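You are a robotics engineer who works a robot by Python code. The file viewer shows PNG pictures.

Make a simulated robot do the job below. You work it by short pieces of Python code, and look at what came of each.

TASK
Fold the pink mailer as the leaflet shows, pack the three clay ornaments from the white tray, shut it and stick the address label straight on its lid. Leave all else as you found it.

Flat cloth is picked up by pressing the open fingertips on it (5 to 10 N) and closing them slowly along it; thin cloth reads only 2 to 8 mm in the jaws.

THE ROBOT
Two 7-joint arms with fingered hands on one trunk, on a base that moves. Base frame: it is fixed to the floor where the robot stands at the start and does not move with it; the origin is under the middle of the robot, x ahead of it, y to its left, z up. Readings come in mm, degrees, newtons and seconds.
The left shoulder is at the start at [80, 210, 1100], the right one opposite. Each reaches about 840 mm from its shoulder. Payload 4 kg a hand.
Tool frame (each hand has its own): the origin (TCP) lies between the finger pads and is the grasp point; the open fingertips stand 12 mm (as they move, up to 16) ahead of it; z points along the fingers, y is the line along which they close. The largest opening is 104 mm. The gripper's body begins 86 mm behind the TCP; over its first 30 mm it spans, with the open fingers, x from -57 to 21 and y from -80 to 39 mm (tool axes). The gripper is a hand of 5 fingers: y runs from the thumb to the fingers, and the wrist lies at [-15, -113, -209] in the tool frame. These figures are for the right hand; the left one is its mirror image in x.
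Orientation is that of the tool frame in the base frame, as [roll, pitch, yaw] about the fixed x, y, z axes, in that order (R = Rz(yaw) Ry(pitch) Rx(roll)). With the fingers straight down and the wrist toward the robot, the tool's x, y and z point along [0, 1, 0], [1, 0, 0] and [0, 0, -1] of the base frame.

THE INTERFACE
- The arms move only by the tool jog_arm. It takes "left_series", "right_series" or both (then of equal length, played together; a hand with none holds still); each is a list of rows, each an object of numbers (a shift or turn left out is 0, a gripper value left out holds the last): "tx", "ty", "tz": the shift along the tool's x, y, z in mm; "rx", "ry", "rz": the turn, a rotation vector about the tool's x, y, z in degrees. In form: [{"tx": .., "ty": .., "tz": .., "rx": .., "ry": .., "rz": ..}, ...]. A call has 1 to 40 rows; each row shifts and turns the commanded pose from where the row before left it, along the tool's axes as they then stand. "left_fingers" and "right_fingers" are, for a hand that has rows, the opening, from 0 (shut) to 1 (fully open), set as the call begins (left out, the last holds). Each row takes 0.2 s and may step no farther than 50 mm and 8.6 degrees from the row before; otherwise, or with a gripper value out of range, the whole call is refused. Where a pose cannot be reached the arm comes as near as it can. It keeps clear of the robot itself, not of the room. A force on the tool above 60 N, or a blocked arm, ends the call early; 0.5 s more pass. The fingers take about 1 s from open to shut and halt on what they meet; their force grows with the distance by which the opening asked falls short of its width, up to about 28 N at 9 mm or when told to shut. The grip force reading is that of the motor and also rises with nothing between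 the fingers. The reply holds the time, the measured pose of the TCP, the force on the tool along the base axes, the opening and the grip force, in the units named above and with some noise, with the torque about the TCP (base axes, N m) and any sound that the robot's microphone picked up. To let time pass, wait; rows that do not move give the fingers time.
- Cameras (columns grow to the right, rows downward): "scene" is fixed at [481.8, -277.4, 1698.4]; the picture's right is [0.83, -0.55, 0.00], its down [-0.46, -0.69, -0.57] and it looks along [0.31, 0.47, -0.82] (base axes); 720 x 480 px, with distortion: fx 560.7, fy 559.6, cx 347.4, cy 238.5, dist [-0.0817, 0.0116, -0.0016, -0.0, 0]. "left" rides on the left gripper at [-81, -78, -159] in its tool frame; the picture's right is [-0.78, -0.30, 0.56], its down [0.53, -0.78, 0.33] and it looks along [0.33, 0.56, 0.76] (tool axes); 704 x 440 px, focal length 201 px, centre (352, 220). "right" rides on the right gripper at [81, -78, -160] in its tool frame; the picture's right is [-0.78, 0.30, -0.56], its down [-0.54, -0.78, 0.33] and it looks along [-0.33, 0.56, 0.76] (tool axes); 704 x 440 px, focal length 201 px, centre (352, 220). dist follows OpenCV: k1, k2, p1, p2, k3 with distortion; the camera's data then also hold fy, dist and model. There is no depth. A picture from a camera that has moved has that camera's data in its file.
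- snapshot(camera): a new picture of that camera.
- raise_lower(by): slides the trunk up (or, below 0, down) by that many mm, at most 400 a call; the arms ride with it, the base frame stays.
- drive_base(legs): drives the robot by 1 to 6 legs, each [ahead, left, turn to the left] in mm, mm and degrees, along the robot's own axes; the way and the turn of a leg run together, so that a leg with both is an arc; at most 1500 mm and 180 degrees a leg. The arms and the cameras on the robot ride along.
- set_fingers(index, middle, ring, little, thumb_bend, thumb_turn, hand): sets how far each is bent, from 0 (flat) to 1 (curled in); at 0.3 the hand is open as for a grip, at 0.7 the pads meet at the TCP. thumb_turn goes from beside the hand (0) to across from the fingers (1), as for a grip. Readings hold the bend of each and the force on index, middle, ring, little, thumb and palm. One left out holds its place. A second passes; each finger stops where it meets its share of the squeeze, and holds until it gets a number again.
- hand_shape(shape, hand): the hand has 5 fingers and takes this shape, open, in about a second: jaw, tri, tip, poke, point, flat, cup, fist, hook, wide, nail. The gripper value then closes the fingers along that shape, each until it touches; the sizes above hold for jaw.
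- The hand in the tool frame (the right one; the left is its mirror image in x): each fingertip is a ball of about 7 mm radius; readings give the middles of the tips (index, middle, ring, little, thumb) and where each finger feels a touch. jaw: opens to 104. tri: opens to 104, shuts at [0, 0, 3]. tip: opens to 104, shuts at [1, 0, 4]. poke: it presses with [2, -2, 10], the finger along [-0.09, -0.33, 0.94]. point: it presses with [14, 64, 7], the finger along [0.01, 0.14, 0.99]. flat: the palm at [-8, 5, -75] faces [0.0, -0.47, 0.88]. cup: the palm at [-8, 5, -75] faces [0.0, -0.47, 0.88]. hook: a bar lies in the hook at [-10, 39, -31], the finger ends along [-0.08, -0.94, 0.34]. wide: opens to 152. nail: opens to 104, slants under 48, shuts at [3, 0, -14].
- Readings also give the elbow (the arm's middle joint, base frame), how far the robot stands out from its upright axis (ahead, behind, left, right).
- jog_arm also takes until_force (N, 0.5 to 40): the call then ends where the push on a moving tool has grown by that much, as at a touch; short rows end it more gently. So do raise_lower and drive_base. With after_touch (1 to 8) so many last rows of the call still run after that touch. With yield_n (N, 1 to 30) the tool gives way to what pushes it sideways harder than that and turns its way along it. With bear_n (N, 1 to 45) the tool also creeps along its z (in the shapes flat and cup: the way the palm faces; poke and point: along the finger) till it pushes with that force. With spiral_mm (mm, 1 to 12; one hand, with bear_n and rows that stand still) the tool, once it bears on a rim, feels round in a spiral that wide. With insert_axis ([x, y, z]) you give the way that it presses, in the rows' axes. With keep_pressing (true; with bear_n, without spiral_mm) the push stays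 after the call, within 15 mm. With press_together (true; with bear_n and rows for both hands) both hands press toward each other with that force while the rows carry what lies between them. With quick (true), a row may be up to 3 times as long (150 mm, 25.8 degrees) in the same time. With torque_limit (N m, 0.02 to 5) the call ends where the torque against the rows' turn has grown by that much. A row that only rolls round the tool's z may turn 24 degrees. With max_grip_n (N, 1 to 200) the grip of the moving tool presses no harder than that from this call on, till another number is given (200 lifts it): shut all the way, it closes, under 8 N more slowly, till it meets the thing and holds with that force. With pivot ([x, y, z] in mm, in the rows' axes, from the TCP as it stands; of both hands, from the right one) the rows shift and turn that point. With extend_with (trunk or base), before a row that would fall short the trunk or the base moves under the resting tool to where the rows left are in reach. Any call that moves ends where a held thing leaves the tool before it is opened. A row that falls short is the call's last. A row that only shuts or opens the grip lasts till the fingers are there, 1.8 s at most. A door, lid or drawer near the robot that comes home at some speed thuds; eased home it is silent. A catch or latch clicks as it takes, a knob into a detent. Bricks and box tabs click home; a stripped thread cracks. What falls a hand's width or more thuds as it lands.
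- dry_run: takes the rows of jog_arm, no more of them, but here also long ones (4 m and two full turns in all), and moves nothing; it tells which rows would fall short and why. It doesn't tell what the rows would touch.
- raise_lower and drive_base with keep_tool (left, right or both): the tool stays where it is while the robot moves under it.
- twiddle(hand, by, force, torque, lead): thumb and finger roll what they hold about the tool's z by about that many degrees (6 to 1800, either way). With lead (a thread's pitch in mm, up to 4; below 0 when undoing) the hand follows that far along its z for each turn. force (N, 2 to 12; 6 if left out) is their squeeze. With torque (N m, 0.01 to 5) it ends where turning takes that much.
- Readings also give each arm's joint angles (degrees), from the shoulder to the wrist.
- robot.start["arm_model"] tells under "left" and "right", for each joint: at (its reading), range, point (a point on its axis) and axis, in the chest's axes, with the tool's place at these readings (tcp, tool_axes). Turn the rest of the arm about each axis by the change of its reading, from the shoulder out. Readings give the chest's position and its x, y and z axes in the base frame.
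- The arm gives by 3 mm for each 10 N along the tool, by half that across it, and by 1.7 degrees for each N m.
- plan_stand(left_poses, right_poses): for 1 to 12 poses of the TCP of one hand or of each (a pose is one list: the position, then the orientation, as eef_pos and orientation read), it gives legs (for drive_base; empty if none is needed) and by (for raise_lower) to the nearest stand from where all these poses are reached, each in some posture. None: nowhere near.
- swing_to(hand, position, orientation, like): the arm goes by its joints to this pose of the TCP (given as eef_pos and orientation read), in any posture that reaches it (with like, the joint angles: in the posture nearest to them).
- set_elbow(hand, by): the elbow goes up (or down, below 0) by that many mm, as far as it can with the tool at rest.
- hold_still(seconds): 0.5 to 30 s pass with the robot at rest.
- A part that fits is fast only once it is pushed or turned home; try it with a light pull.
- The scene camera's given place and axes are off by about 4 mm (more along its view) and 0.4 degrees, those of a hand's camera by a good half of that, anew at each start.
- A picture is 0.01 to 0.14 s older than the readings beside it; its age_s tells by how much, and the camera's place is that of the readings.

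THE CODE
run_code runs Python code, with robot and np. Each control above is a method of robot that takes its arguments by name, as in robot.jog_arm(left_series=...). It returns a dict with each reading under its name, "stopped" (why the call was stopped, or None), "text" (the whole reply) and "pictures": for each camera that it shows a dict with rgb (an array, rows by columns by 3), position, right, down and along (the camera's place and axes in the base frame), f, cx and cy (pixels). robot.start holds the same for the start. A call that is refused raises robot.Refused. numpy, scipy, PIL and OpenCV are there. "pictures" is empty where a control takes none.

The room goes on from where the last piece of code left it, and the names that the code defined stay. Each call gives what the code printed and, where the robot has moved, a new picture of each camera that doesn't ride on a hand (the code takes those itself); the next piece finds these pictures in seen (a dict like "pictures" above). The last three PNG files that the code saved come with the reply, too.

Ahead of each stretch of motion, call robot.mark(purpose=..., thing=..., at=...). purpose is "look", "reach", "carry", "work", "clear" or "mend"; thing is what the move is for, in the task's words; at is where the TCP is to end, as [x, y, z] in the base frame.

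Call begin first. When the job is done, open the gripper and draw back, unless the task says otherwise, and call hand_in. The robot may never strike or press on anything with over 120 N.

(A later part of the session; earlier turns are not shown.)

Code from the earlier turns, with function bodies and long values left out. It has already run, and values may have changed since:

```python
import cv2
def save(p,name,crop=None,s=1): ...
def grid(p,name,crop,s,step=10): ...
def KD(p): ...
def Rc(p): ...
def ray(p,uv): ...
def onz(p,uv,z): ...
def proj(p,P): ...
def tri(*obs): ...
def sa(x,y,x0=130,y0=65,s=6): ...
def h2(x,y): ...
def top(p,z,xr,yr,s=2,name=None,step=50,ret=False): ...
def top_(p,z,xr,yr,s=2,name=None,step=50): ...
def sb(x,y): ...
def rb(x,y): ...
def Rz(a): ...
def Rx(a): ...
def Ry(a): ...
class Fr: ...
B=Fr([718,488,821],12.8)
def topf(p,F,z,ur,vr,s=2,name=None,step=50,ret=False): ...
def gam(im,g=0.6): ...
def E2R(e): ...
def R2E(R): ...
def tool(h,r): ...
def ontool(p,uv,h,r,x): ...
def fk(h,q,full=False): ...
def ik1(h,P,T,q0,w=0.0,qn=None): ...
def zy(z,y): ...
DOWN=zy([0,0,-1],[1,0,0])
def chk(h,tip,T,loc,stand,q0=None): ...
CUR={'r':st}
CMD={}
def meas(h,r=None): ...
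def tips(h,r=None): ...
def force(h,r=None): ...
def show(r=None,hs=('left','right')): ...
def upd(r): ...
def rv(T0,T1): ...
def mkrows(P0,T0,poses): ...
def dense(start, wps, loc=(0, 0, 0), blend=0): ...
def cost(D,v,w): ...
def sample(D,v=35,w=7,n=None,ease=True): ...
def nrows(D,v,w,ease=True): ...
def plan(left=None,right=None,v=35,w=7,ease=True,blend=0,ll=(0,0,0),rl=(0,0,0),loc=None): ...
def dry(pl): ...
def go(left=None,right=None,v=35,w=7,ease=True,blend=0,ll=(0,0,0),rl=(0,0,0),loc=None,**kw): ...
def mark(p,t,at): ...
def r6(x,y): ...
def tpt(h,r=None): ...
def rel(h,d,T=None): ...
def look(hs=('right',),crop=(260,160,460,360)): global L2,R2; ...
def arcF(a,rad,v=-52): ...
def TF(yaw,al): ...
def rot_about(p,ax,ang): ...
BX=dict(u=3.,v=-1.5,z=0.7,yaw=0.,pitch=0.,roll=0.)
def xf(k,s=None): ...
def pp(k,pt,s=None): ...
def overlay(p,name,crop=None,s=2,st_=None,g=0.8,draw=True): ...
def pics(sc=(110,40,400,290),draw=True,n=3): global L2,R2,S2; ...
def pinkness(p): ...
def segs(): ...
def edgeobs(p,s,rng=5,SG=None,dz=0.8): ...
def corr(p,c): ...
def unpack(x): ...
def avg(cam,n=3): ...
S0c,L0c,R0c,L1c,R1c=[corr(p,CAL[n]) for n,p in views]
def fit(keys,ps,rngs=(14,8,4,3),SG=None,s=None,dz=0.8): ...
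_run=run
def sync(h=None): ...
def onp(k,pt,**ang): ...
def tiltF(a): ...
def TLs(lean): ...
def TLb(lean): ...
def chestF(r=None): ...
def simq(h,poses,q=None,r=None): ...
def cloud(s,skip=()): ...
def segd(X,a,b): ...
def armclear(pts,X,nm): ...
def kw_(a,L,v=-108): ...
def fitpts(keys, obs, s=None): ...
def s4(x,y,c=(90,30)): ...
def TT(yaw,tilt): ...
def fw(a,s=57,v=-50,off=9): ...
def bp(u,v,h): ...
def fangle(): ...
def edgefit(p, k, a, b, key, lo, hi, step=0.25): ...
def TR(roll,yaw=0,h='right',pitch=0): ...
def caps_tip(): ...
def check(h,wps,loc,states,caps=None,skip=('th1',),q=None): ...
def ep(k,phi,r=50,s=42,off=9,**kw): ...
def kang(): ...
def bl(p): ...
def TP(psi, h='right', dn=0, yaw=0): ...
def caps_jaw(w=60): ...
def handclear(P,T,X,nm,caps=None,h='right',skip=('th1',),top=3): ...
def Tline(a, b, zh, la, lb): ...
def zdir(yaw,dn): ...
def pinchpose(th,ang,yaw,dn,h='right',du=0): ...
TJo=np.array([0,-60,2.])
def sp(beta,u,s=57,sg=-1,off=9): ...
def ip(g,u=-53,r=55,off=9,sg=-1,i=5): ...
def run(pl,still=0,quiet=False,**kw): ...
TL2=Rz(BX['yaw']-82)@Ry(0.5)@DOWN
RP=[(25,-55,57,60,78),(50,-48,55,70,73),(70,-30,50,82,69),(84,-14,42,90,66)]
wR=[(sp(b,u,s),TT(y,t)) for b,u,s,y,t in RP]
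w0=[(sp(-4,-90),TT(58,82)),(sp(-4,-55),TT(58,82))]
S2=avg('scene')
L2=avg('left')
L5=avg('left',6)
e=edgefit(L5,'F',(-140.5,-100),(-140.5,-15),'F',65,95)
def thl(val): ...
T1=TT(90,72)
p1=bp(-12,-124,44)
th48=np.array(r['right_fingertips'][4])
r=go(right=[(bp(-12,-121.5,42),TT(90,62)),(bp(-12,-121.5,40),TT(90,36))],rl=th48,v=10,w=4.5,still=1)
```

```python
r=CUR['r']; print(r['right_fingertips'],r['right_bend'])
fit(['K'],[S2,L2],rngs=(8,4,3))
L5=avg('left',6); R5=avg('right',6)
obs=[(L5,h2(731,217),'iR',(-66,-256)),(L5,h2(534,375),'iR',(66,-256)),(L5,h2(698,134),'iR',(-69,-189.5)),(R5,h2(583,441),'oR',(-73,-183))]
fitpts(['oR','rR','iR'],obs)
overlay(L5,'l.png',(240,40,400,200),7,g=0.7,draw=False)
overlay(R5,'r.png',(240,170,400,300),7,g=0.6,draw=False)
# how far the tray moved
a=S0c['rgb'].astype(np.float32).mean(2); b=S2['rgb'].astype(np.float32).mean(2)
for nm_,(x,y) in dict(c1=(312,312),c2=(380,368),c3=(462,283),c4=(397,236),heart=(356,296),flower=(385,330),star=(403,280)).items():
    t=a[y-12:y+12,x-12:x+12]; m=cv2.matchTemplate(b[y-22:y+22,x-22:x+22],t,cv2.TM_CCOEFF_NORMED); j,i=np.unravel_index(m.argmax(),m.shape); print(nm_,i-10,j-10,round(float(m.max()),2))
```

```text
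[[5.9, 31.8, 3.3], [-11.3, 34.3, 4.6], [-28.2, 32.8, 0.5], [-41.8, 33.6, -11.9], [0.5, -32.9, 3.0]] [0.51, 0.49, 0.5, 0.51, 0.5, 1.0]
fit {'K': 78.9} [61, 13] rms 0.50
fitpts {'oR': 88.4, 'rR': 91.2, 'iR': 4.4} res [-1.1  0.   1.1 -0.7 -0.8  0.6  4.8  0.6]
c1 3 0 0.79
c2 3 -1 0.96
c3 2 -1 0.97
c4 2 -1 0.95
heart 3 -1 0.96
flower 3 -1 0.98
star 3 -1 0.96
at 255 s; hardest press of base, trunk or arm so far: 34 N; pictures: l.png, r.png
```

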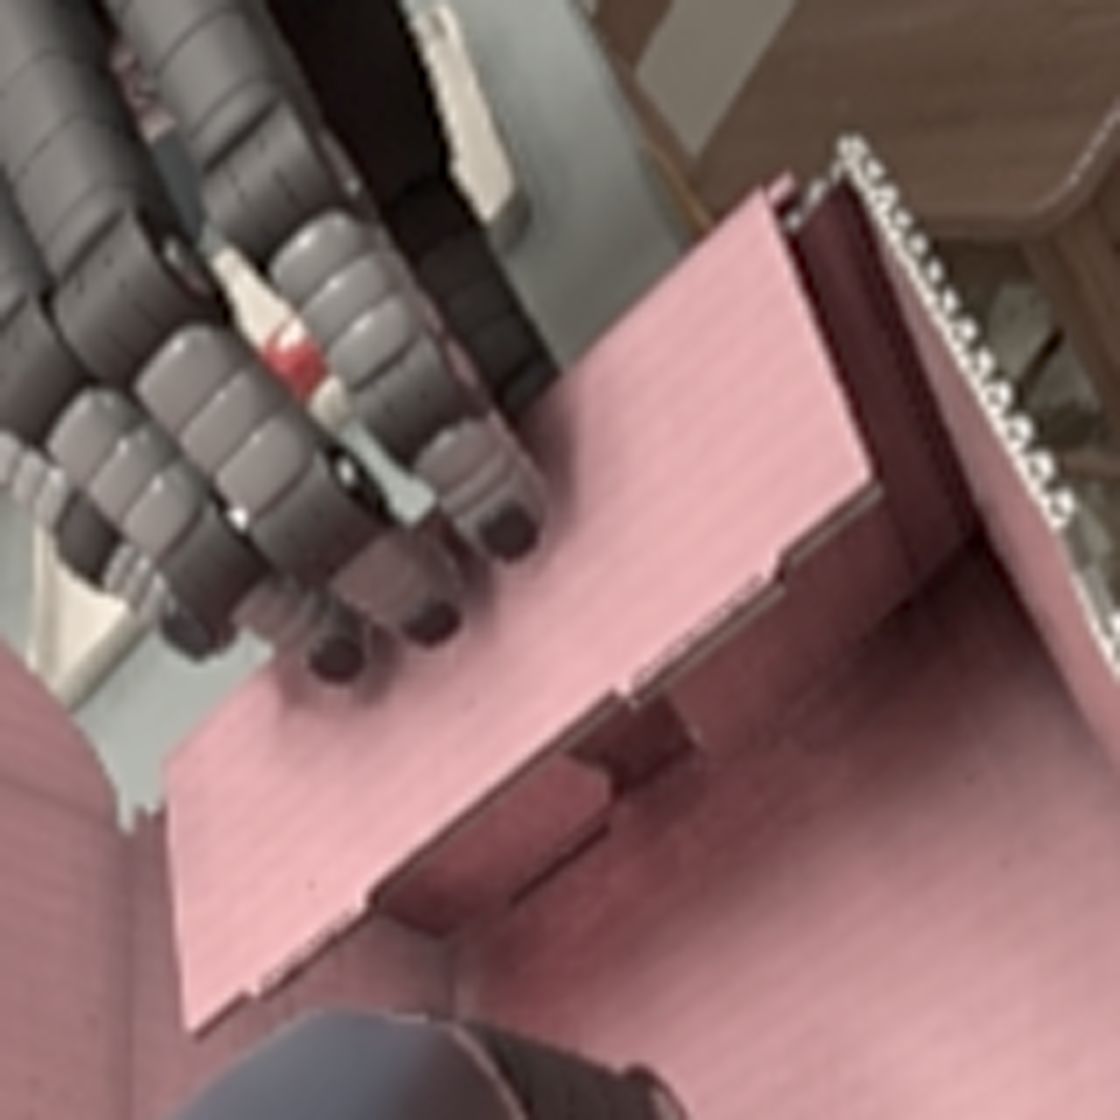

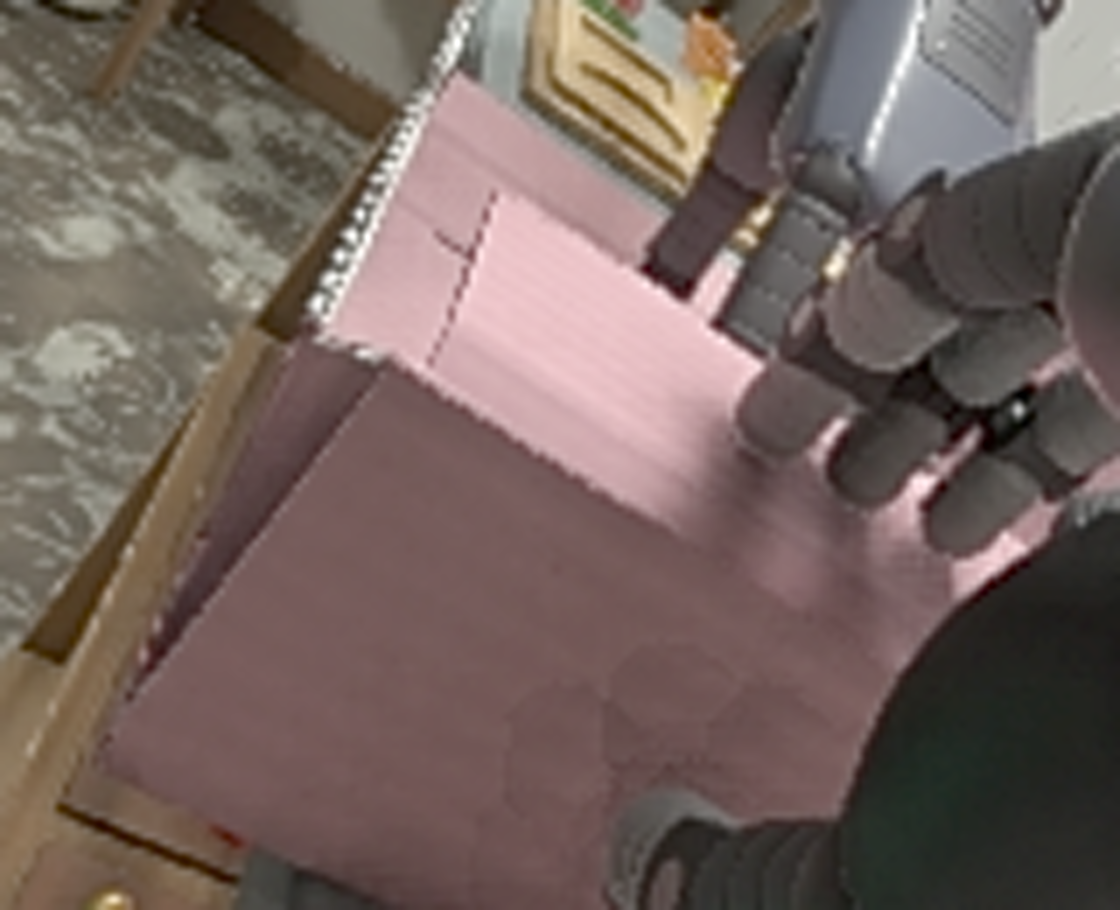

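```python
def pinch2(th,fi,u=-12,h='right',z=4):
    # TCP pose so that thumb/finger tip centres sit at th, fi ((v,h) for the right side); returns pose and jaw value
    sg=1 if h=='right' else -1
    d=np.array(fi,float)-th; tilt=np.degrees(np.arctan2(d[1],d[0])); T=TT(90*sg,tilt); m=(np.array(fi,float)+th)/2
    return (bp(u,sg*m[0],m[1])-T@np.array([0,0,z]),T),(np.linalg.norm(d)-15.5)/104
def wristh(P,T,h='right'): return (P+T@np.array([-15 if h=='right' else 15,-113,-209])).round(0)
pose,val=pinch2((-122,38),(-75,55)); print(val,wristh(*pose))
r=go(right=[pose],v=8,w=4,ease=False,still=2,right_fingers=val)
print(bl(tips('right')))
L5=avg('left',4); R5=avg('right',4)
BX.update(oR=90,rR=95,iR=30)
overlay(L5,'l.png',(240,40,400,200),7,g=0.7,draw=False)
overlay(R5,'r.png',(220,170,420,340),5,g=0.6,draw=False)
```

```text
0.33153842306153075 [-113. -257.  208.]
t 257.1 stopped: None | base [123.4, 329.2, 13.0] chest z 1097.2
  TEXT ['left_touch: [[-9.5, 39.1, 11.1], [6.6, 34.7, 11.3], -, -, [-3.6, -40.2, 11.4]]', 'right_touch: [[6.6, 26.8, 7.2], [-11.4, 30.7, 11.5], [-28.9, 26.7, 5.8], -, -]', "right joints allow a turn about the tool's z of: [280.0, -130.0]", 'hardest press of base, trunk or arm so far: 34 N']
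  right P [-121.6  -80.4   58.2] cmd-P [-0.4  0.8 -7.9] dang 1.1 F [ 0.7 -1.1  9. ] w 44.2 ff [5.4, 1.1, 1.3, 0.0, 0.3, 0.0] 
     q [7.0, 39.7, -4.7, 83.7, 65.4, -106.2, -61.1] idx [-126.6  -51.9   65.6] thumb [-123.5 -100.7   47.8]
[[ -17.5  -72.3   65.6]
 [  -0.2  -68.8   67.8]
 [  15.6  -74.5   69.1]
 [  31.6  -77.3   80.3]
 [ -12.7 -121.    47.8]]
at 257 s; hardest press of base, trunk or arm so far: 34 N; pictures: scene, l.png, r.png
```

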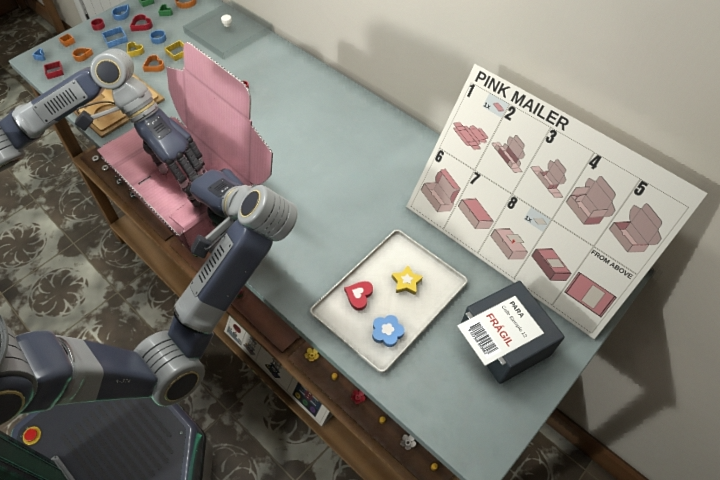

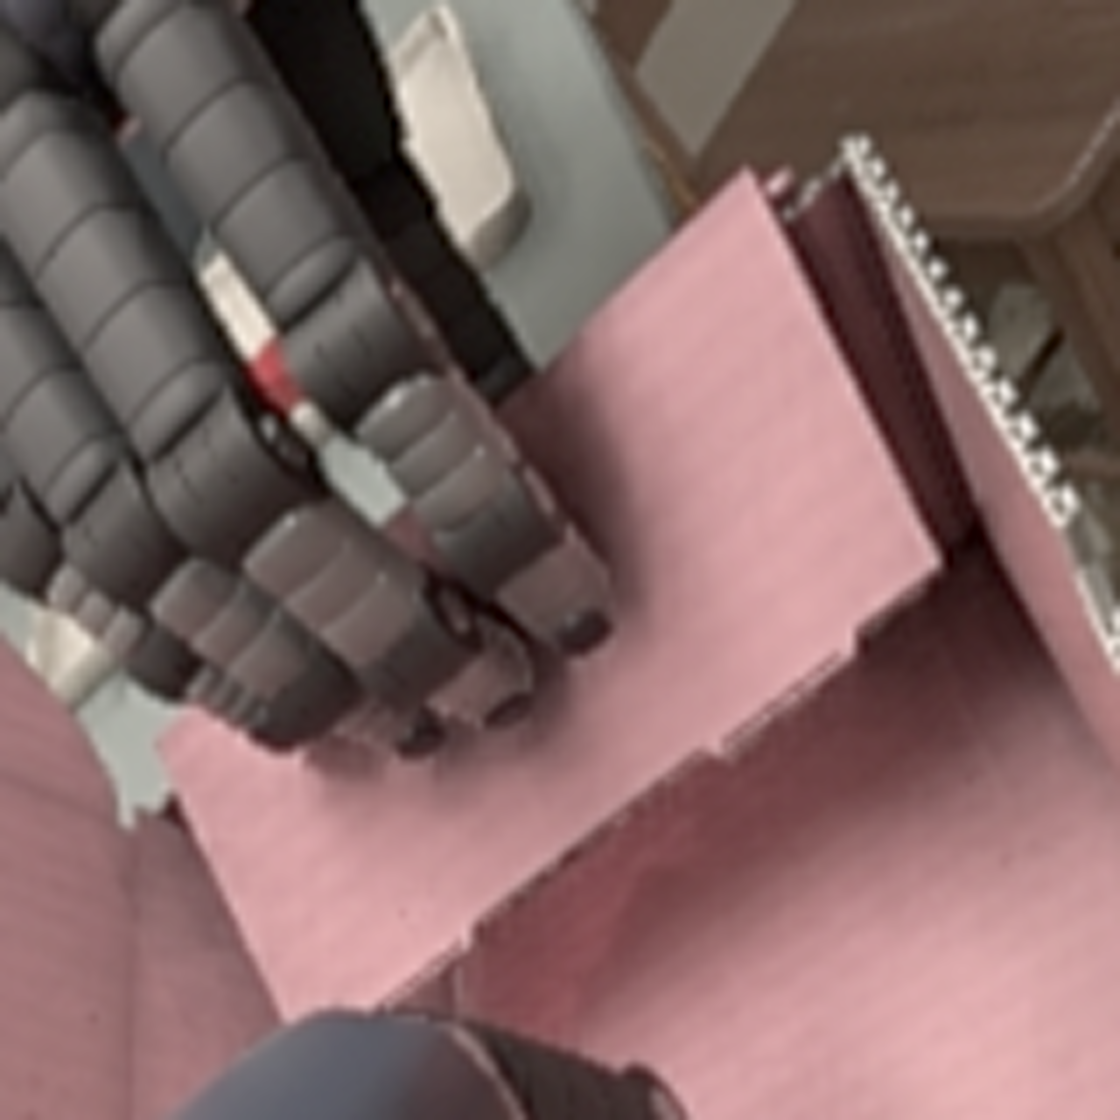

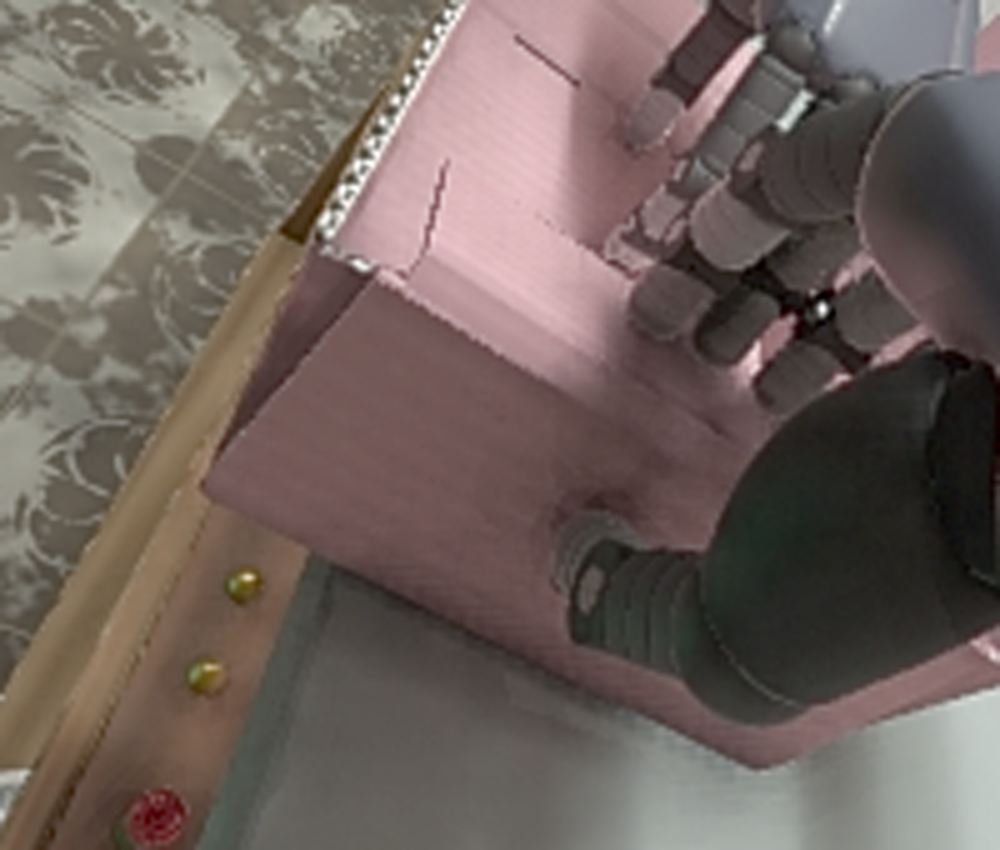

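```python
cl=lambda x,y: sa(x,y,240,40,7); cr=lambda x,y: sa(x,y,220,170,5)
obs=[(L5,cl(940,565),'iR',(-66,-256,-1)),(L5,cl(748,172),'iR',(-69,-189.5,-1)),(L5,cl(157,745),'iR',(69,-189.5,-1)),(L5,cl(787,178),'oR',(-73,-183,0)),
     (R5,cr(378,278),'oR',(-73,-183,-1)),(R5,cr(425,250),'iR',(-69,-189.5,-1)),(R5,cr(447,160),'iR',(-66,-256,0)),(R5,cr(203,487),'oR',(-73,-113,-1)),(R5,cr(765,770),'oR',(73,-113,-1))]
fitpts(['oR','rR','iR','u','v'],obs)
S2=avg('scene'); fit(['K'],[S2,L5],rngs=(8,4,3))
e=edgefit(L5,'F',(-140.5,-100),(-140.5,-15),'F',65,95); print(e)
print(bl(pp('iR',np.array([(0,-189.5),(0,-256)]))), bl(pp('oR',np.array([(0,-183.)]))))
overlay(S2,'s.png',(140,130,300,280),7,g=0.8,draw=False)
overlay(R5,'r.png',(270,205,330,255),18,g=0.6,draw=False)
overlay(L5,'l.png',(330,50,380,95),20,g=0.6,draw=False)
```

```text
fitpts {'oR': 90.2, 'rR': 67.6, 'iR': 45.5, 'u': -106.5, 'v': 19.5} res [-1.   0.2 -0.2  0.9 -1.5  1.  -2.  -2.6  0.1 -0.7 -0.1 -0.6 -0.2  0.2 -1.1 -0.3 -0.4 -0.3]
fit {'K': 79.2} [61, 5] rms 0.47
(np.float64(7.45189959303583), np.float64(79.25))
[[  -0.  -106.7   73.4]
 [   0.   -45.7   47.1]] [[   0.  -112.8   70.9]]
at 257 s; hardest press of base, trunk or arm so far: 34 N; pictures: s.png, r.png, l.png
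```

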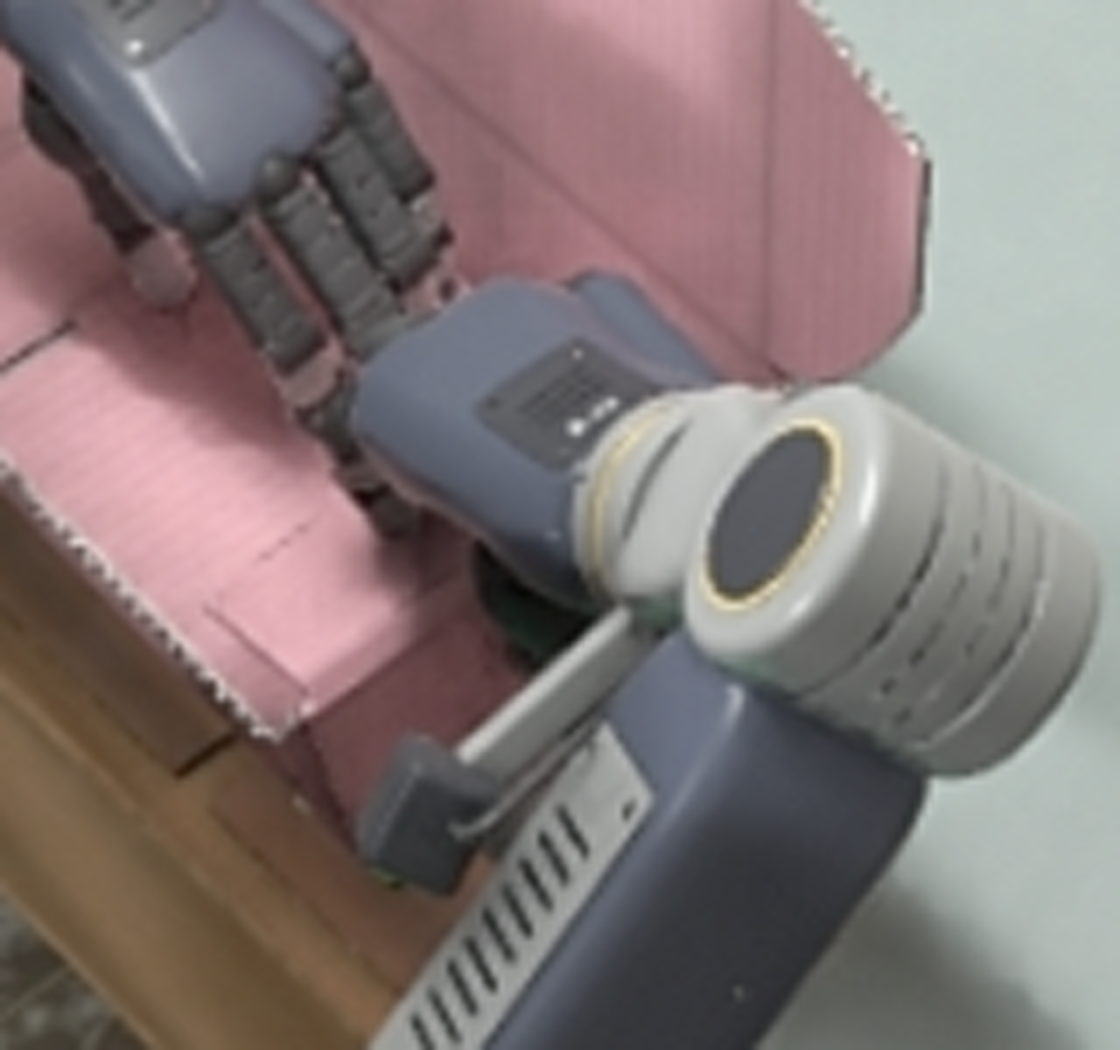

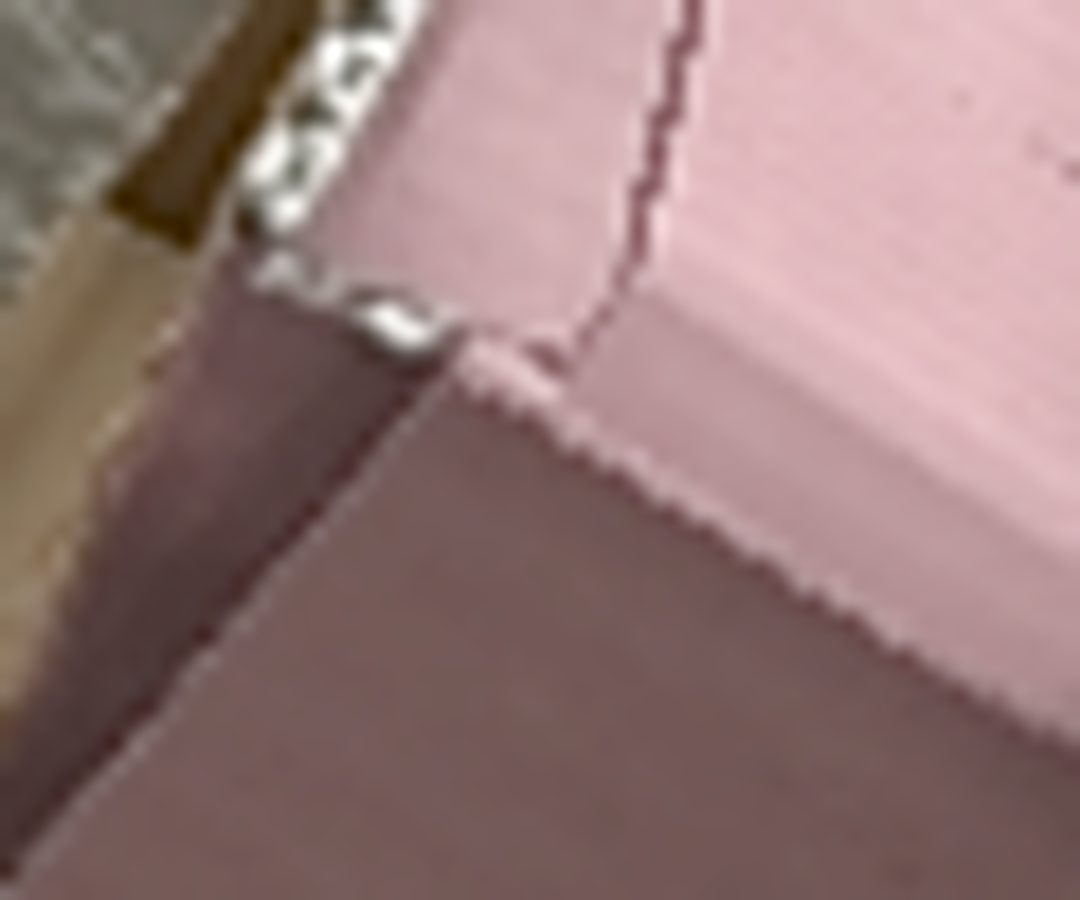

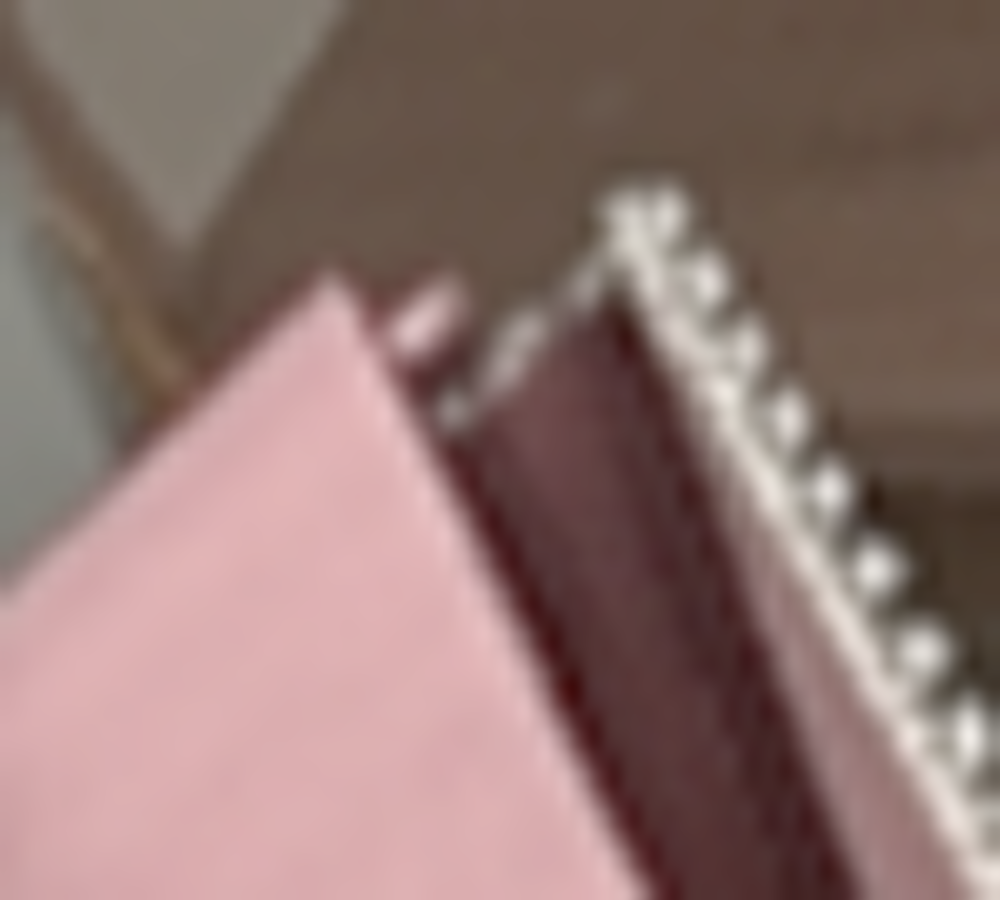

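```python
s=dict(BX); s.update(oR=88.4,rR=91,iR=4.4,K=78.9,F=80,eKR=90,eFR=90)
fitpts(['eKR','eFR'],[(L2,cl(612,795),'eKR',(74.5,-177.5)),(L2,cl(700,750),'eFR',(-74.5,-177.5))],s)
for e in (85,90,95,100,110):
    s.update(eKR=e,eFR=e)
    print(e,[((proj(L2,B.w(pp(k,np.array(p,float),s)))[0]-(240,40)+0.5)*7).round(0).tolist() for k,p in (('eKR',(74.5,-177.5)),('eKR',(74.5,-112)),('eFR',(-74.5,-177.5)),('eFR',(-74.5,-112)))])
overlay(L2,'l.png',(285,105,385,185),11,g=0.45,draw=False)
```

```text
fitpts {'eKR': 105.6, 'eFR': 107.9} res [ 1.   0.  -0.7  0.7]
85 [[607.0, 708.0], [431.0, 936.0], [657.0, 675.0], [971.0, 517.0]]
90 [[613.0, 726.0], [431.0, 936.0], [661.0, 695.0], [971.0, 518.0]]
95 [[617.0, 746.0], [431.0, 937.0], [668.0, 713.0], [972.0, 518.0]]
100 [[619.0, 768.0], [431.0, 937.0], [676.0, 730.0], [972.0, 519.0]]
110 [[618.0, 818.0], [431.0, 939.0], [702.0, 762.0], [973.0, 519.0]]
at 257 s; hardest press of base, trunk or arm so far: 34 N; pictures: l.png
```

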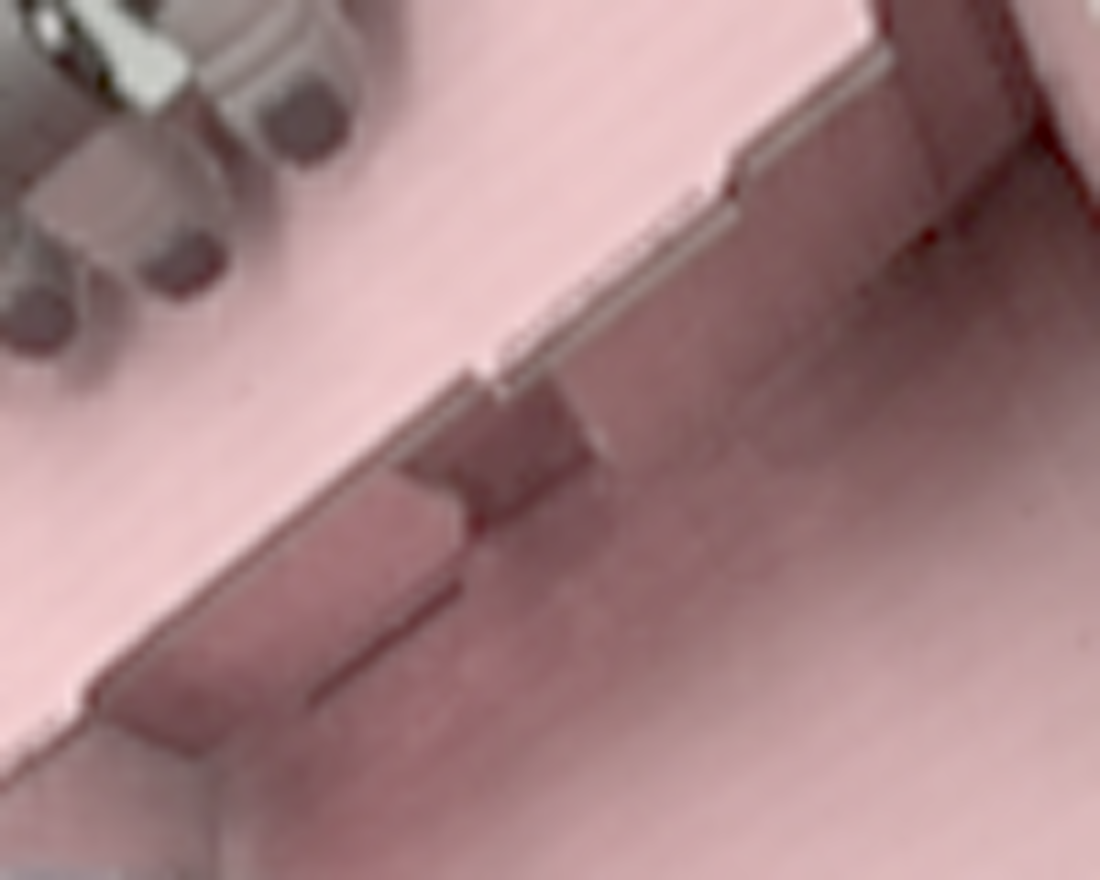

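```python
mark('mend','pink mailer: free the pinned ears',bp(-12,-100,75))
pose,val=pinch2((-122.5,57),(-81,86)); print(val,wristh(*pose))
r=go(right=[pose],v=8,w=4,still=2)
print(bl(tips('right')))
L5=avg('left',4); R5=avg('right',4); S2=avg('scene')
overlay(L5,'l.png',(240,40,400,200),7,g=0.55,draw=False)
overlay(R5,'r.png',(220,170,420,340),5,g=0.6,draw=False)
fit(['K'],[S2,L5],rngs=(8,4,3)); print(edgefit(L5,'F',(-140.5,-100),(-140.5,-15),'F',65,95))
```

```text
0.33777451209902803 [-115. -297.  181.]
t 259.1 stopped: None | base [123.4, 329.1, 13.0] chest z 1095.9
  TEXT ['left_touch: [[-9.3, 39.0, 10.8], [6.8, 35.1, 11.4], -, -, [-4.3, -40.3, 10.9]]', 'right_touch: [[10.0, 23.7, 12.1], -, -, -, [0.1, -14.9, 5.0]]', "right joints allow a turn about the tool's z of: [120.0, -120.0]", 'hardest press of base, trunk or arm so far: 34 N']
  right P [-124.   -86.2   77.4] cmd-P [ 1.8  2.1 -2.6] dang 0.2 F [-0.2 -1.6 -1.5] w 33.6 ff [0.5, 0.0, 0.0, 0.0, 1.8, 0.0] 
     q [8.0, 36.8, 1.4, 81.7, 76.1, -104.9, -64.7] idx [-128.4  -66.4   87.7] thumb [-124.8 -101.5   64.5]
[[ -18.8  -86.6   87.7]
 [  -3.1  -82.7   88.5]
 [  13.7  -85.8   91. ]
 [  29.7  -94.   100.5]
 [ -14.1 -121.6   64.5]]
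fit {'K': 78.9} [62, 7] rms 0.61
(np.float64(7.318318848327792), np.float64(79.25))
at 259 s; hardest press of base, trunk or arm so far: 34 N; pictures: scene, l.png, r.png
```

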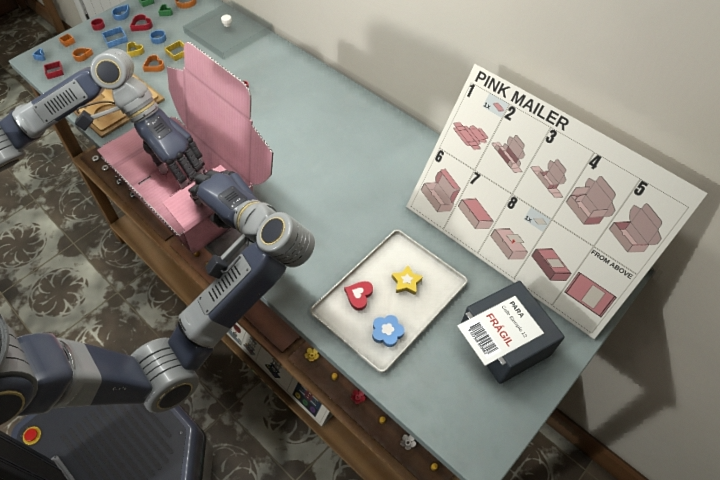

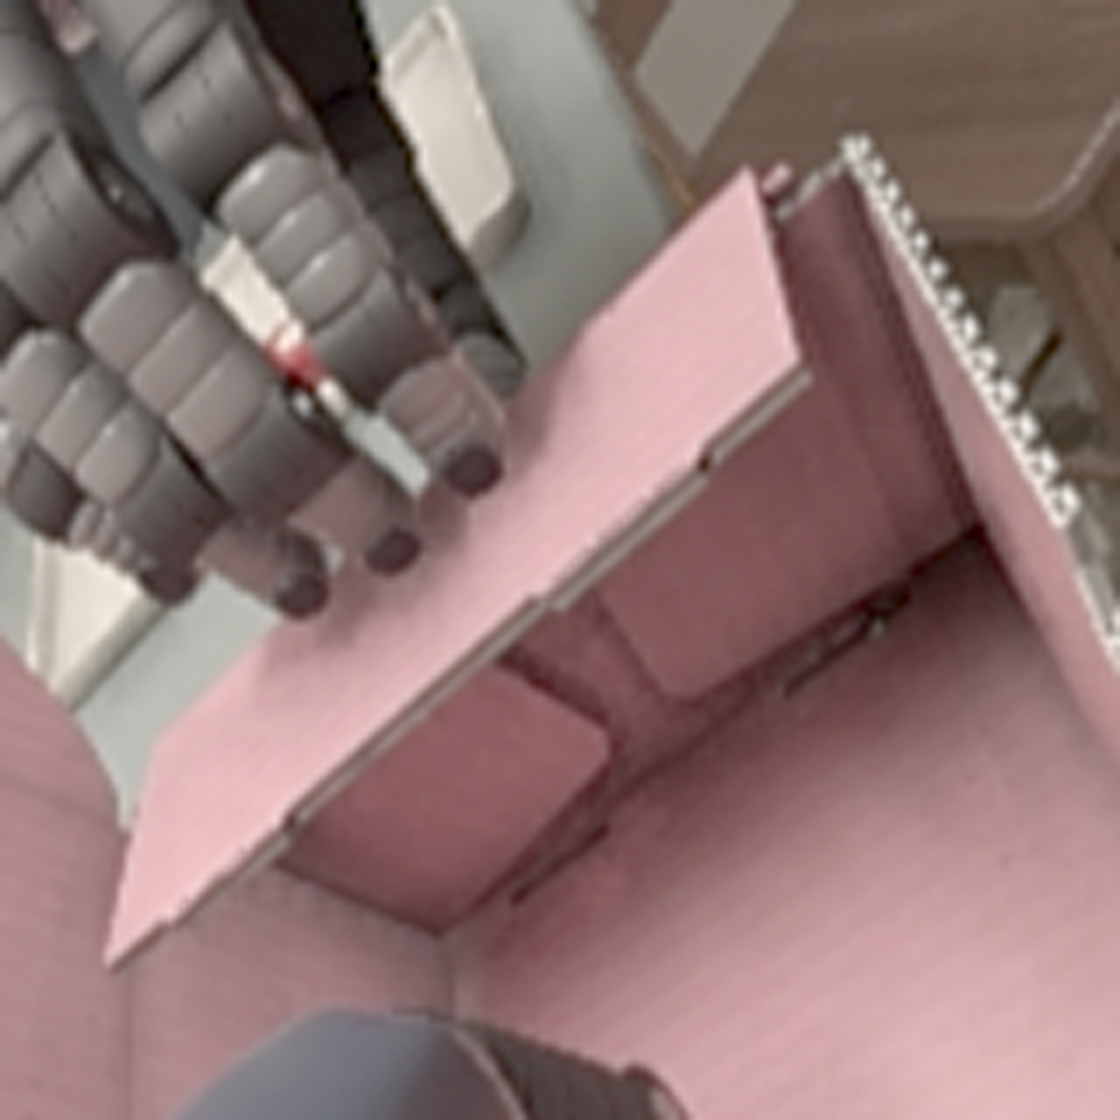

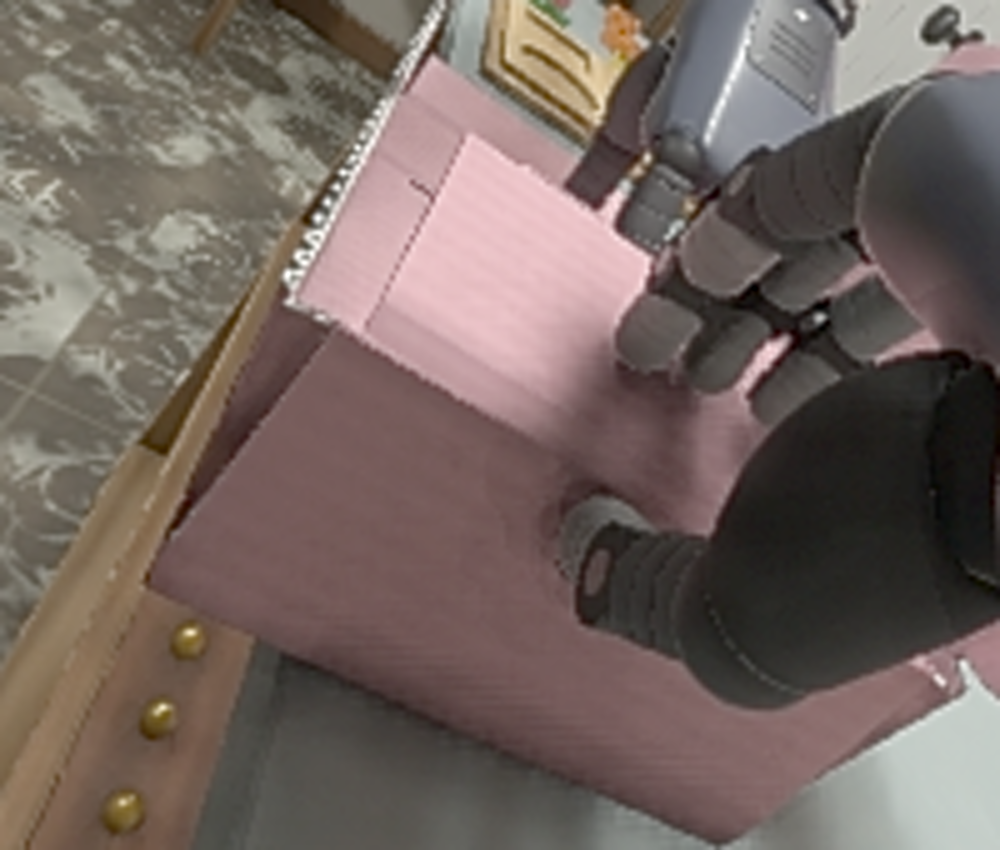

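```python
mark('work','pink mailer: roll the right inner wall over',bp(-12,-106,45))
def pinch3(mid,tilt,u=-12,h='right',z=4):
    sg=1 if h=='right' else -1; T=TT(90*sg,tilt)
    return (bp(u,sg*mid[0],mid[1])-T@np.array([0,0,z]),T)
print(bl(meas('right')[0]+meas('right')[1]@[0,0,4]), bl(CMD['right'][0]+CMD['right'][1]@[0,0,4]))
ws=[pinch3((-105.5,70),35),pinch3((-106,61),33),pinch3((-106,51),33),pinch3((-106.5,43),35)]
print([wristh(*w) for w in ws])
r=go(right=ws,v=6,w=4,still=2,blend=4)
print(bl(tips('right')))
L5=avg('left',4); R5=avg('right',4); S2=avg('scene')
overlay(L5,'l.png',(240,40,400,200),7,g=0.55,draw=False)
overlay(R5,'r.png',(220,170,420,340),5,g=0.6,draw=False)
fit(['K'],[S2,L5],rngs=(8,4,3)); print(edgefit(L5,'F',(-140.5,-100),(-140.5,-15),'F',65,95))
```

```text
[ -13.8 -103.9   74.1] [ -12.  -101.7   71.5]
[array([-115., -301.,  180.]), array([-115., -297.,  178.]), array([-115., -297.,  168.]), array([-115., -302.,  153.])]
t 260.6 stopped: stopped in row 6 (right hand): the held thing left the tool; the commanded pose is now the measured one | base [123.4, 329.2, 13.0] chest z 1095.9
  TEXT ['left_touch: [[-9.8, 39.9, 10.7], [7.0, 36.3, 12.3], -, -, [-4.4, -42.0, 11.8]]', 'right_touch: [[5.6, 20.4, 7.8], [-13.1, 21.1, 10.3], -, -, -]', "right joints allow a turn about the tool's z of: [130.0, -120.0]", 'hardest press of base, trunk or arm so far: 34 N', 'stopped in row 6 (right hand): the held thing left the tool; the commanded pose is now the measured one']
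  right P [-121.3  -88.3   63.8] cmd-P [ -1.   -0.5 -17.5] dang 1.3 F [ 0.3 -0.8  1.9] w 33.7 ff [0.7, 1.0, 0.1, 0.2, 0.0, 0.1] 
     q [8.6, 36.1, 1.1, 81.2, 75.2, -105.3, -66.2] idx [-126.8  -64.7   73.9] thumb [-121.8 -108.    47.7]
!! stopped: stopped in row 6 (right hand): the held thing left the tool; the commanded pose is now the measured one
[[ -17.4  -84.8   73.9]
 [  -0.3  -84.    73.2]
 [  16.5  -87.6   76.9]
 [  30.7  -92.5   88.8]
 [ -10.8 -127.9   47.7]]
fit {'K': 79.5} [61, 8] rms 0.75
(np.float64(7.716766637474601), np.float64(79.5))
at 261 s; hardest press of base, trunk or arm so far: 34 N; pictures: scene, l.png, r.png
```

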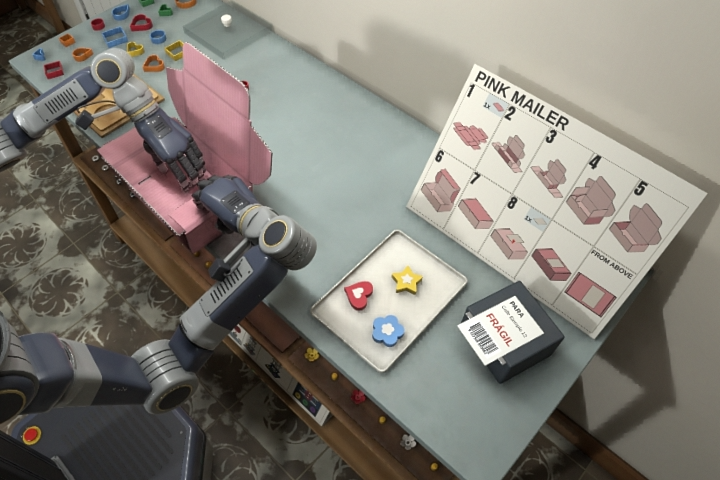

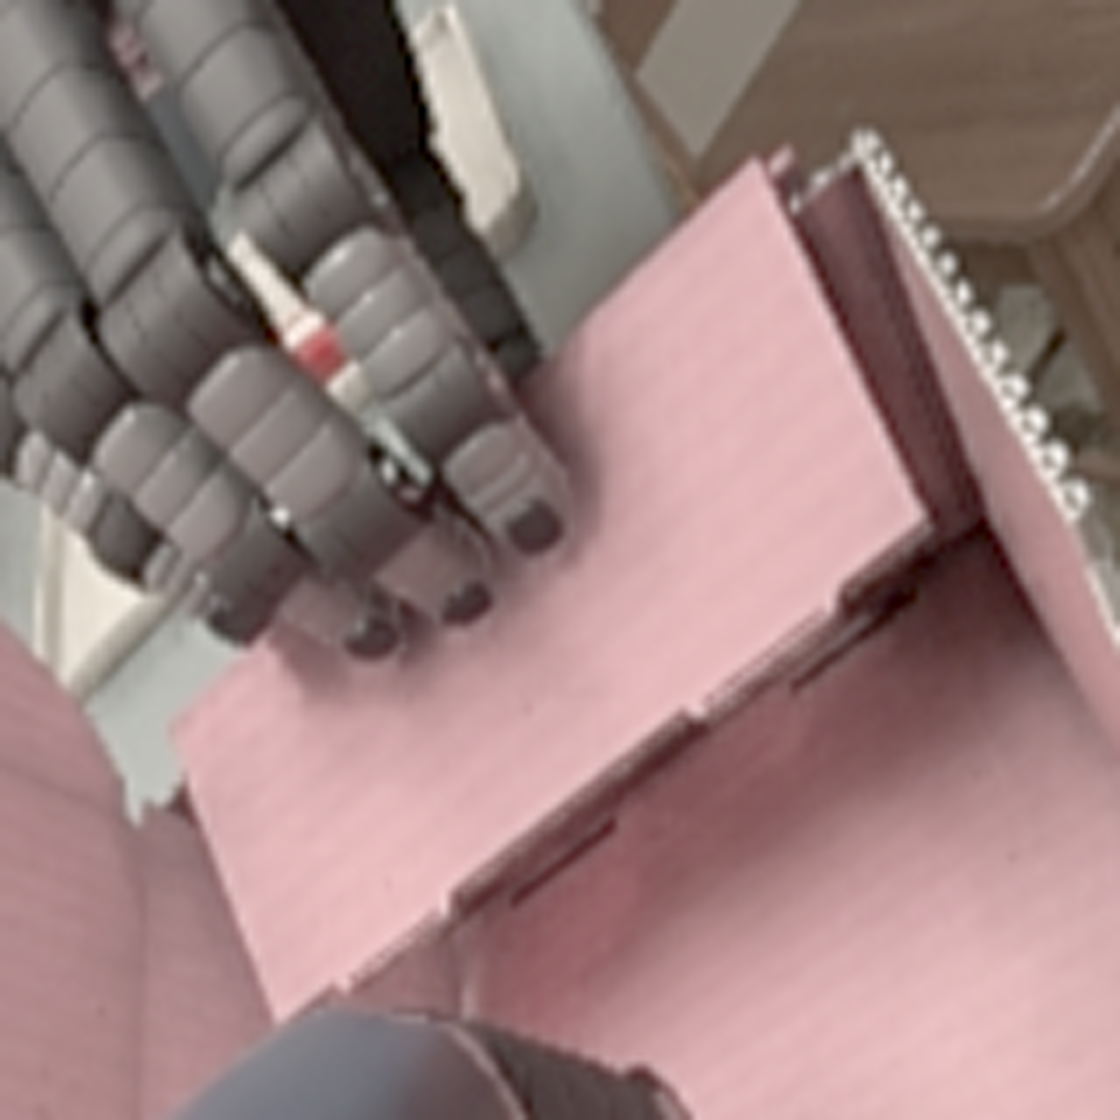

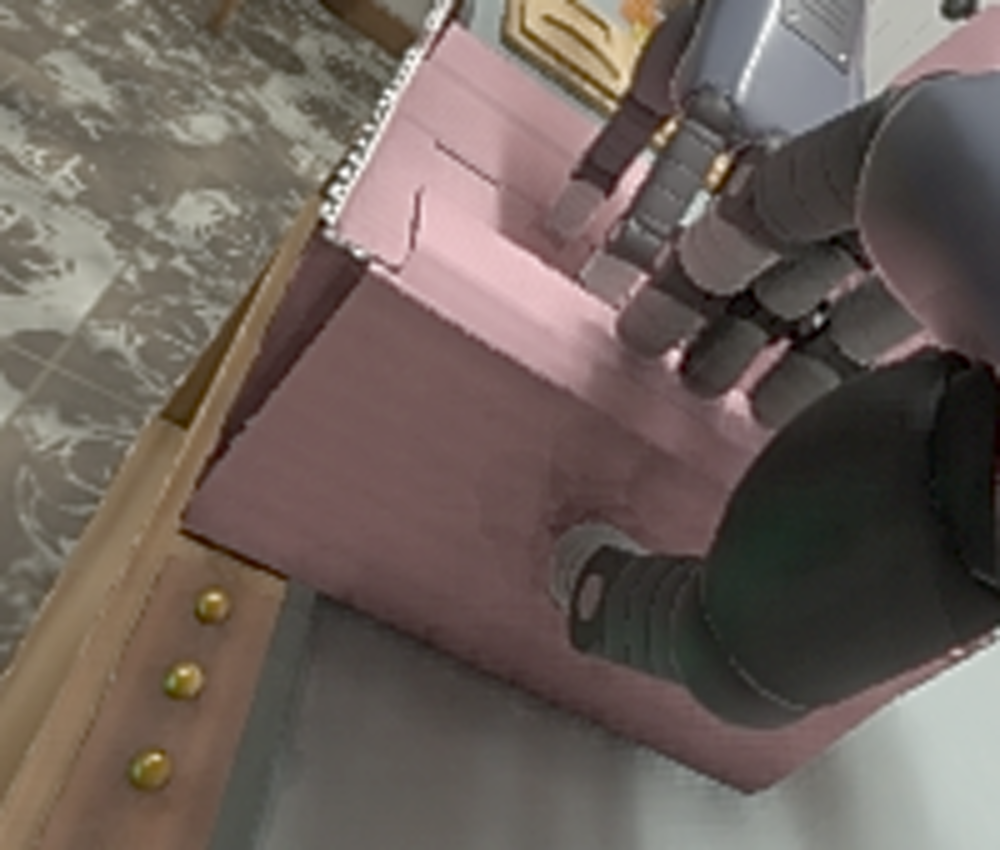

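```python
ws=[pinch3((-104.5,52),31),pinch3((-104.5,44),29)]
r=go(right=ws,v=6,w=4,still=2,blend=4)
print(bl(tips('right')))
L5=avg('left',4); R5=avg('right',4); S2=avg('scene')
overlay(L5,'l.png',(240,40,400,200),7,g=0.55,draw=False)
overlay(R5,'r.png',(220,170,420,340),5,g=0.6,draw=False)
fit(['K'],[S2,L5],rngs=(8,4,3)); print(edgefit(L5,'F',(-140.5,-100),(-140.5,-15),'F',65,95))
```

```text
t 262.4 stopped: None | base [123.4, 329.2, 13.0] chest z 1096.2
  TEXT ['left_touch: [[-10.1, 40.2, 11.3], [7.2, 36.1, 12.4], -, -, [-3.6, -41.8, 11.8]]', 'right_touch: [[5.7, 21.4, 5.3], [-11.0, 22.1, 7.3], [-27.2, 19.4, 2.5], -, -]', "right joints allow a turn about the tool's z of: [130.0, -120.0]", 'hardest press of base, trunk or arm so far: 34 N']
  right P [-123.8  -87.    54.3] cmd-P [ 1.6  0.6 -6.8] dang 0.9 F [ 0.8  2.4 12.3] w 36.8 ff [3.8, 6.6, 0.5, 0.0, 0.0, 0.0] 
     q [8.5, 35.8, -0.7, 82.3, 71.8, -105.1, -66.0] idx [-129.4  -63.    63.6] thumb [-124.3 -107.8   39.6]
[[ -20.   -83.3   63.6]
 [  -2.6  -84.1   63.3]
 [  14.   -85.6   66.1]
 [  28.1  -89.7   78.4]
 [ -13.3 -127.8   39.6]]
fit {'K': 80.1} [60, 8] rms 0.73
(np.float64(7.691523881948383), np.float64(79.75))
at 262 s; hardest press of base, trunk or arm so far: 34 N; pictures: scene, l.png, r.png
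```

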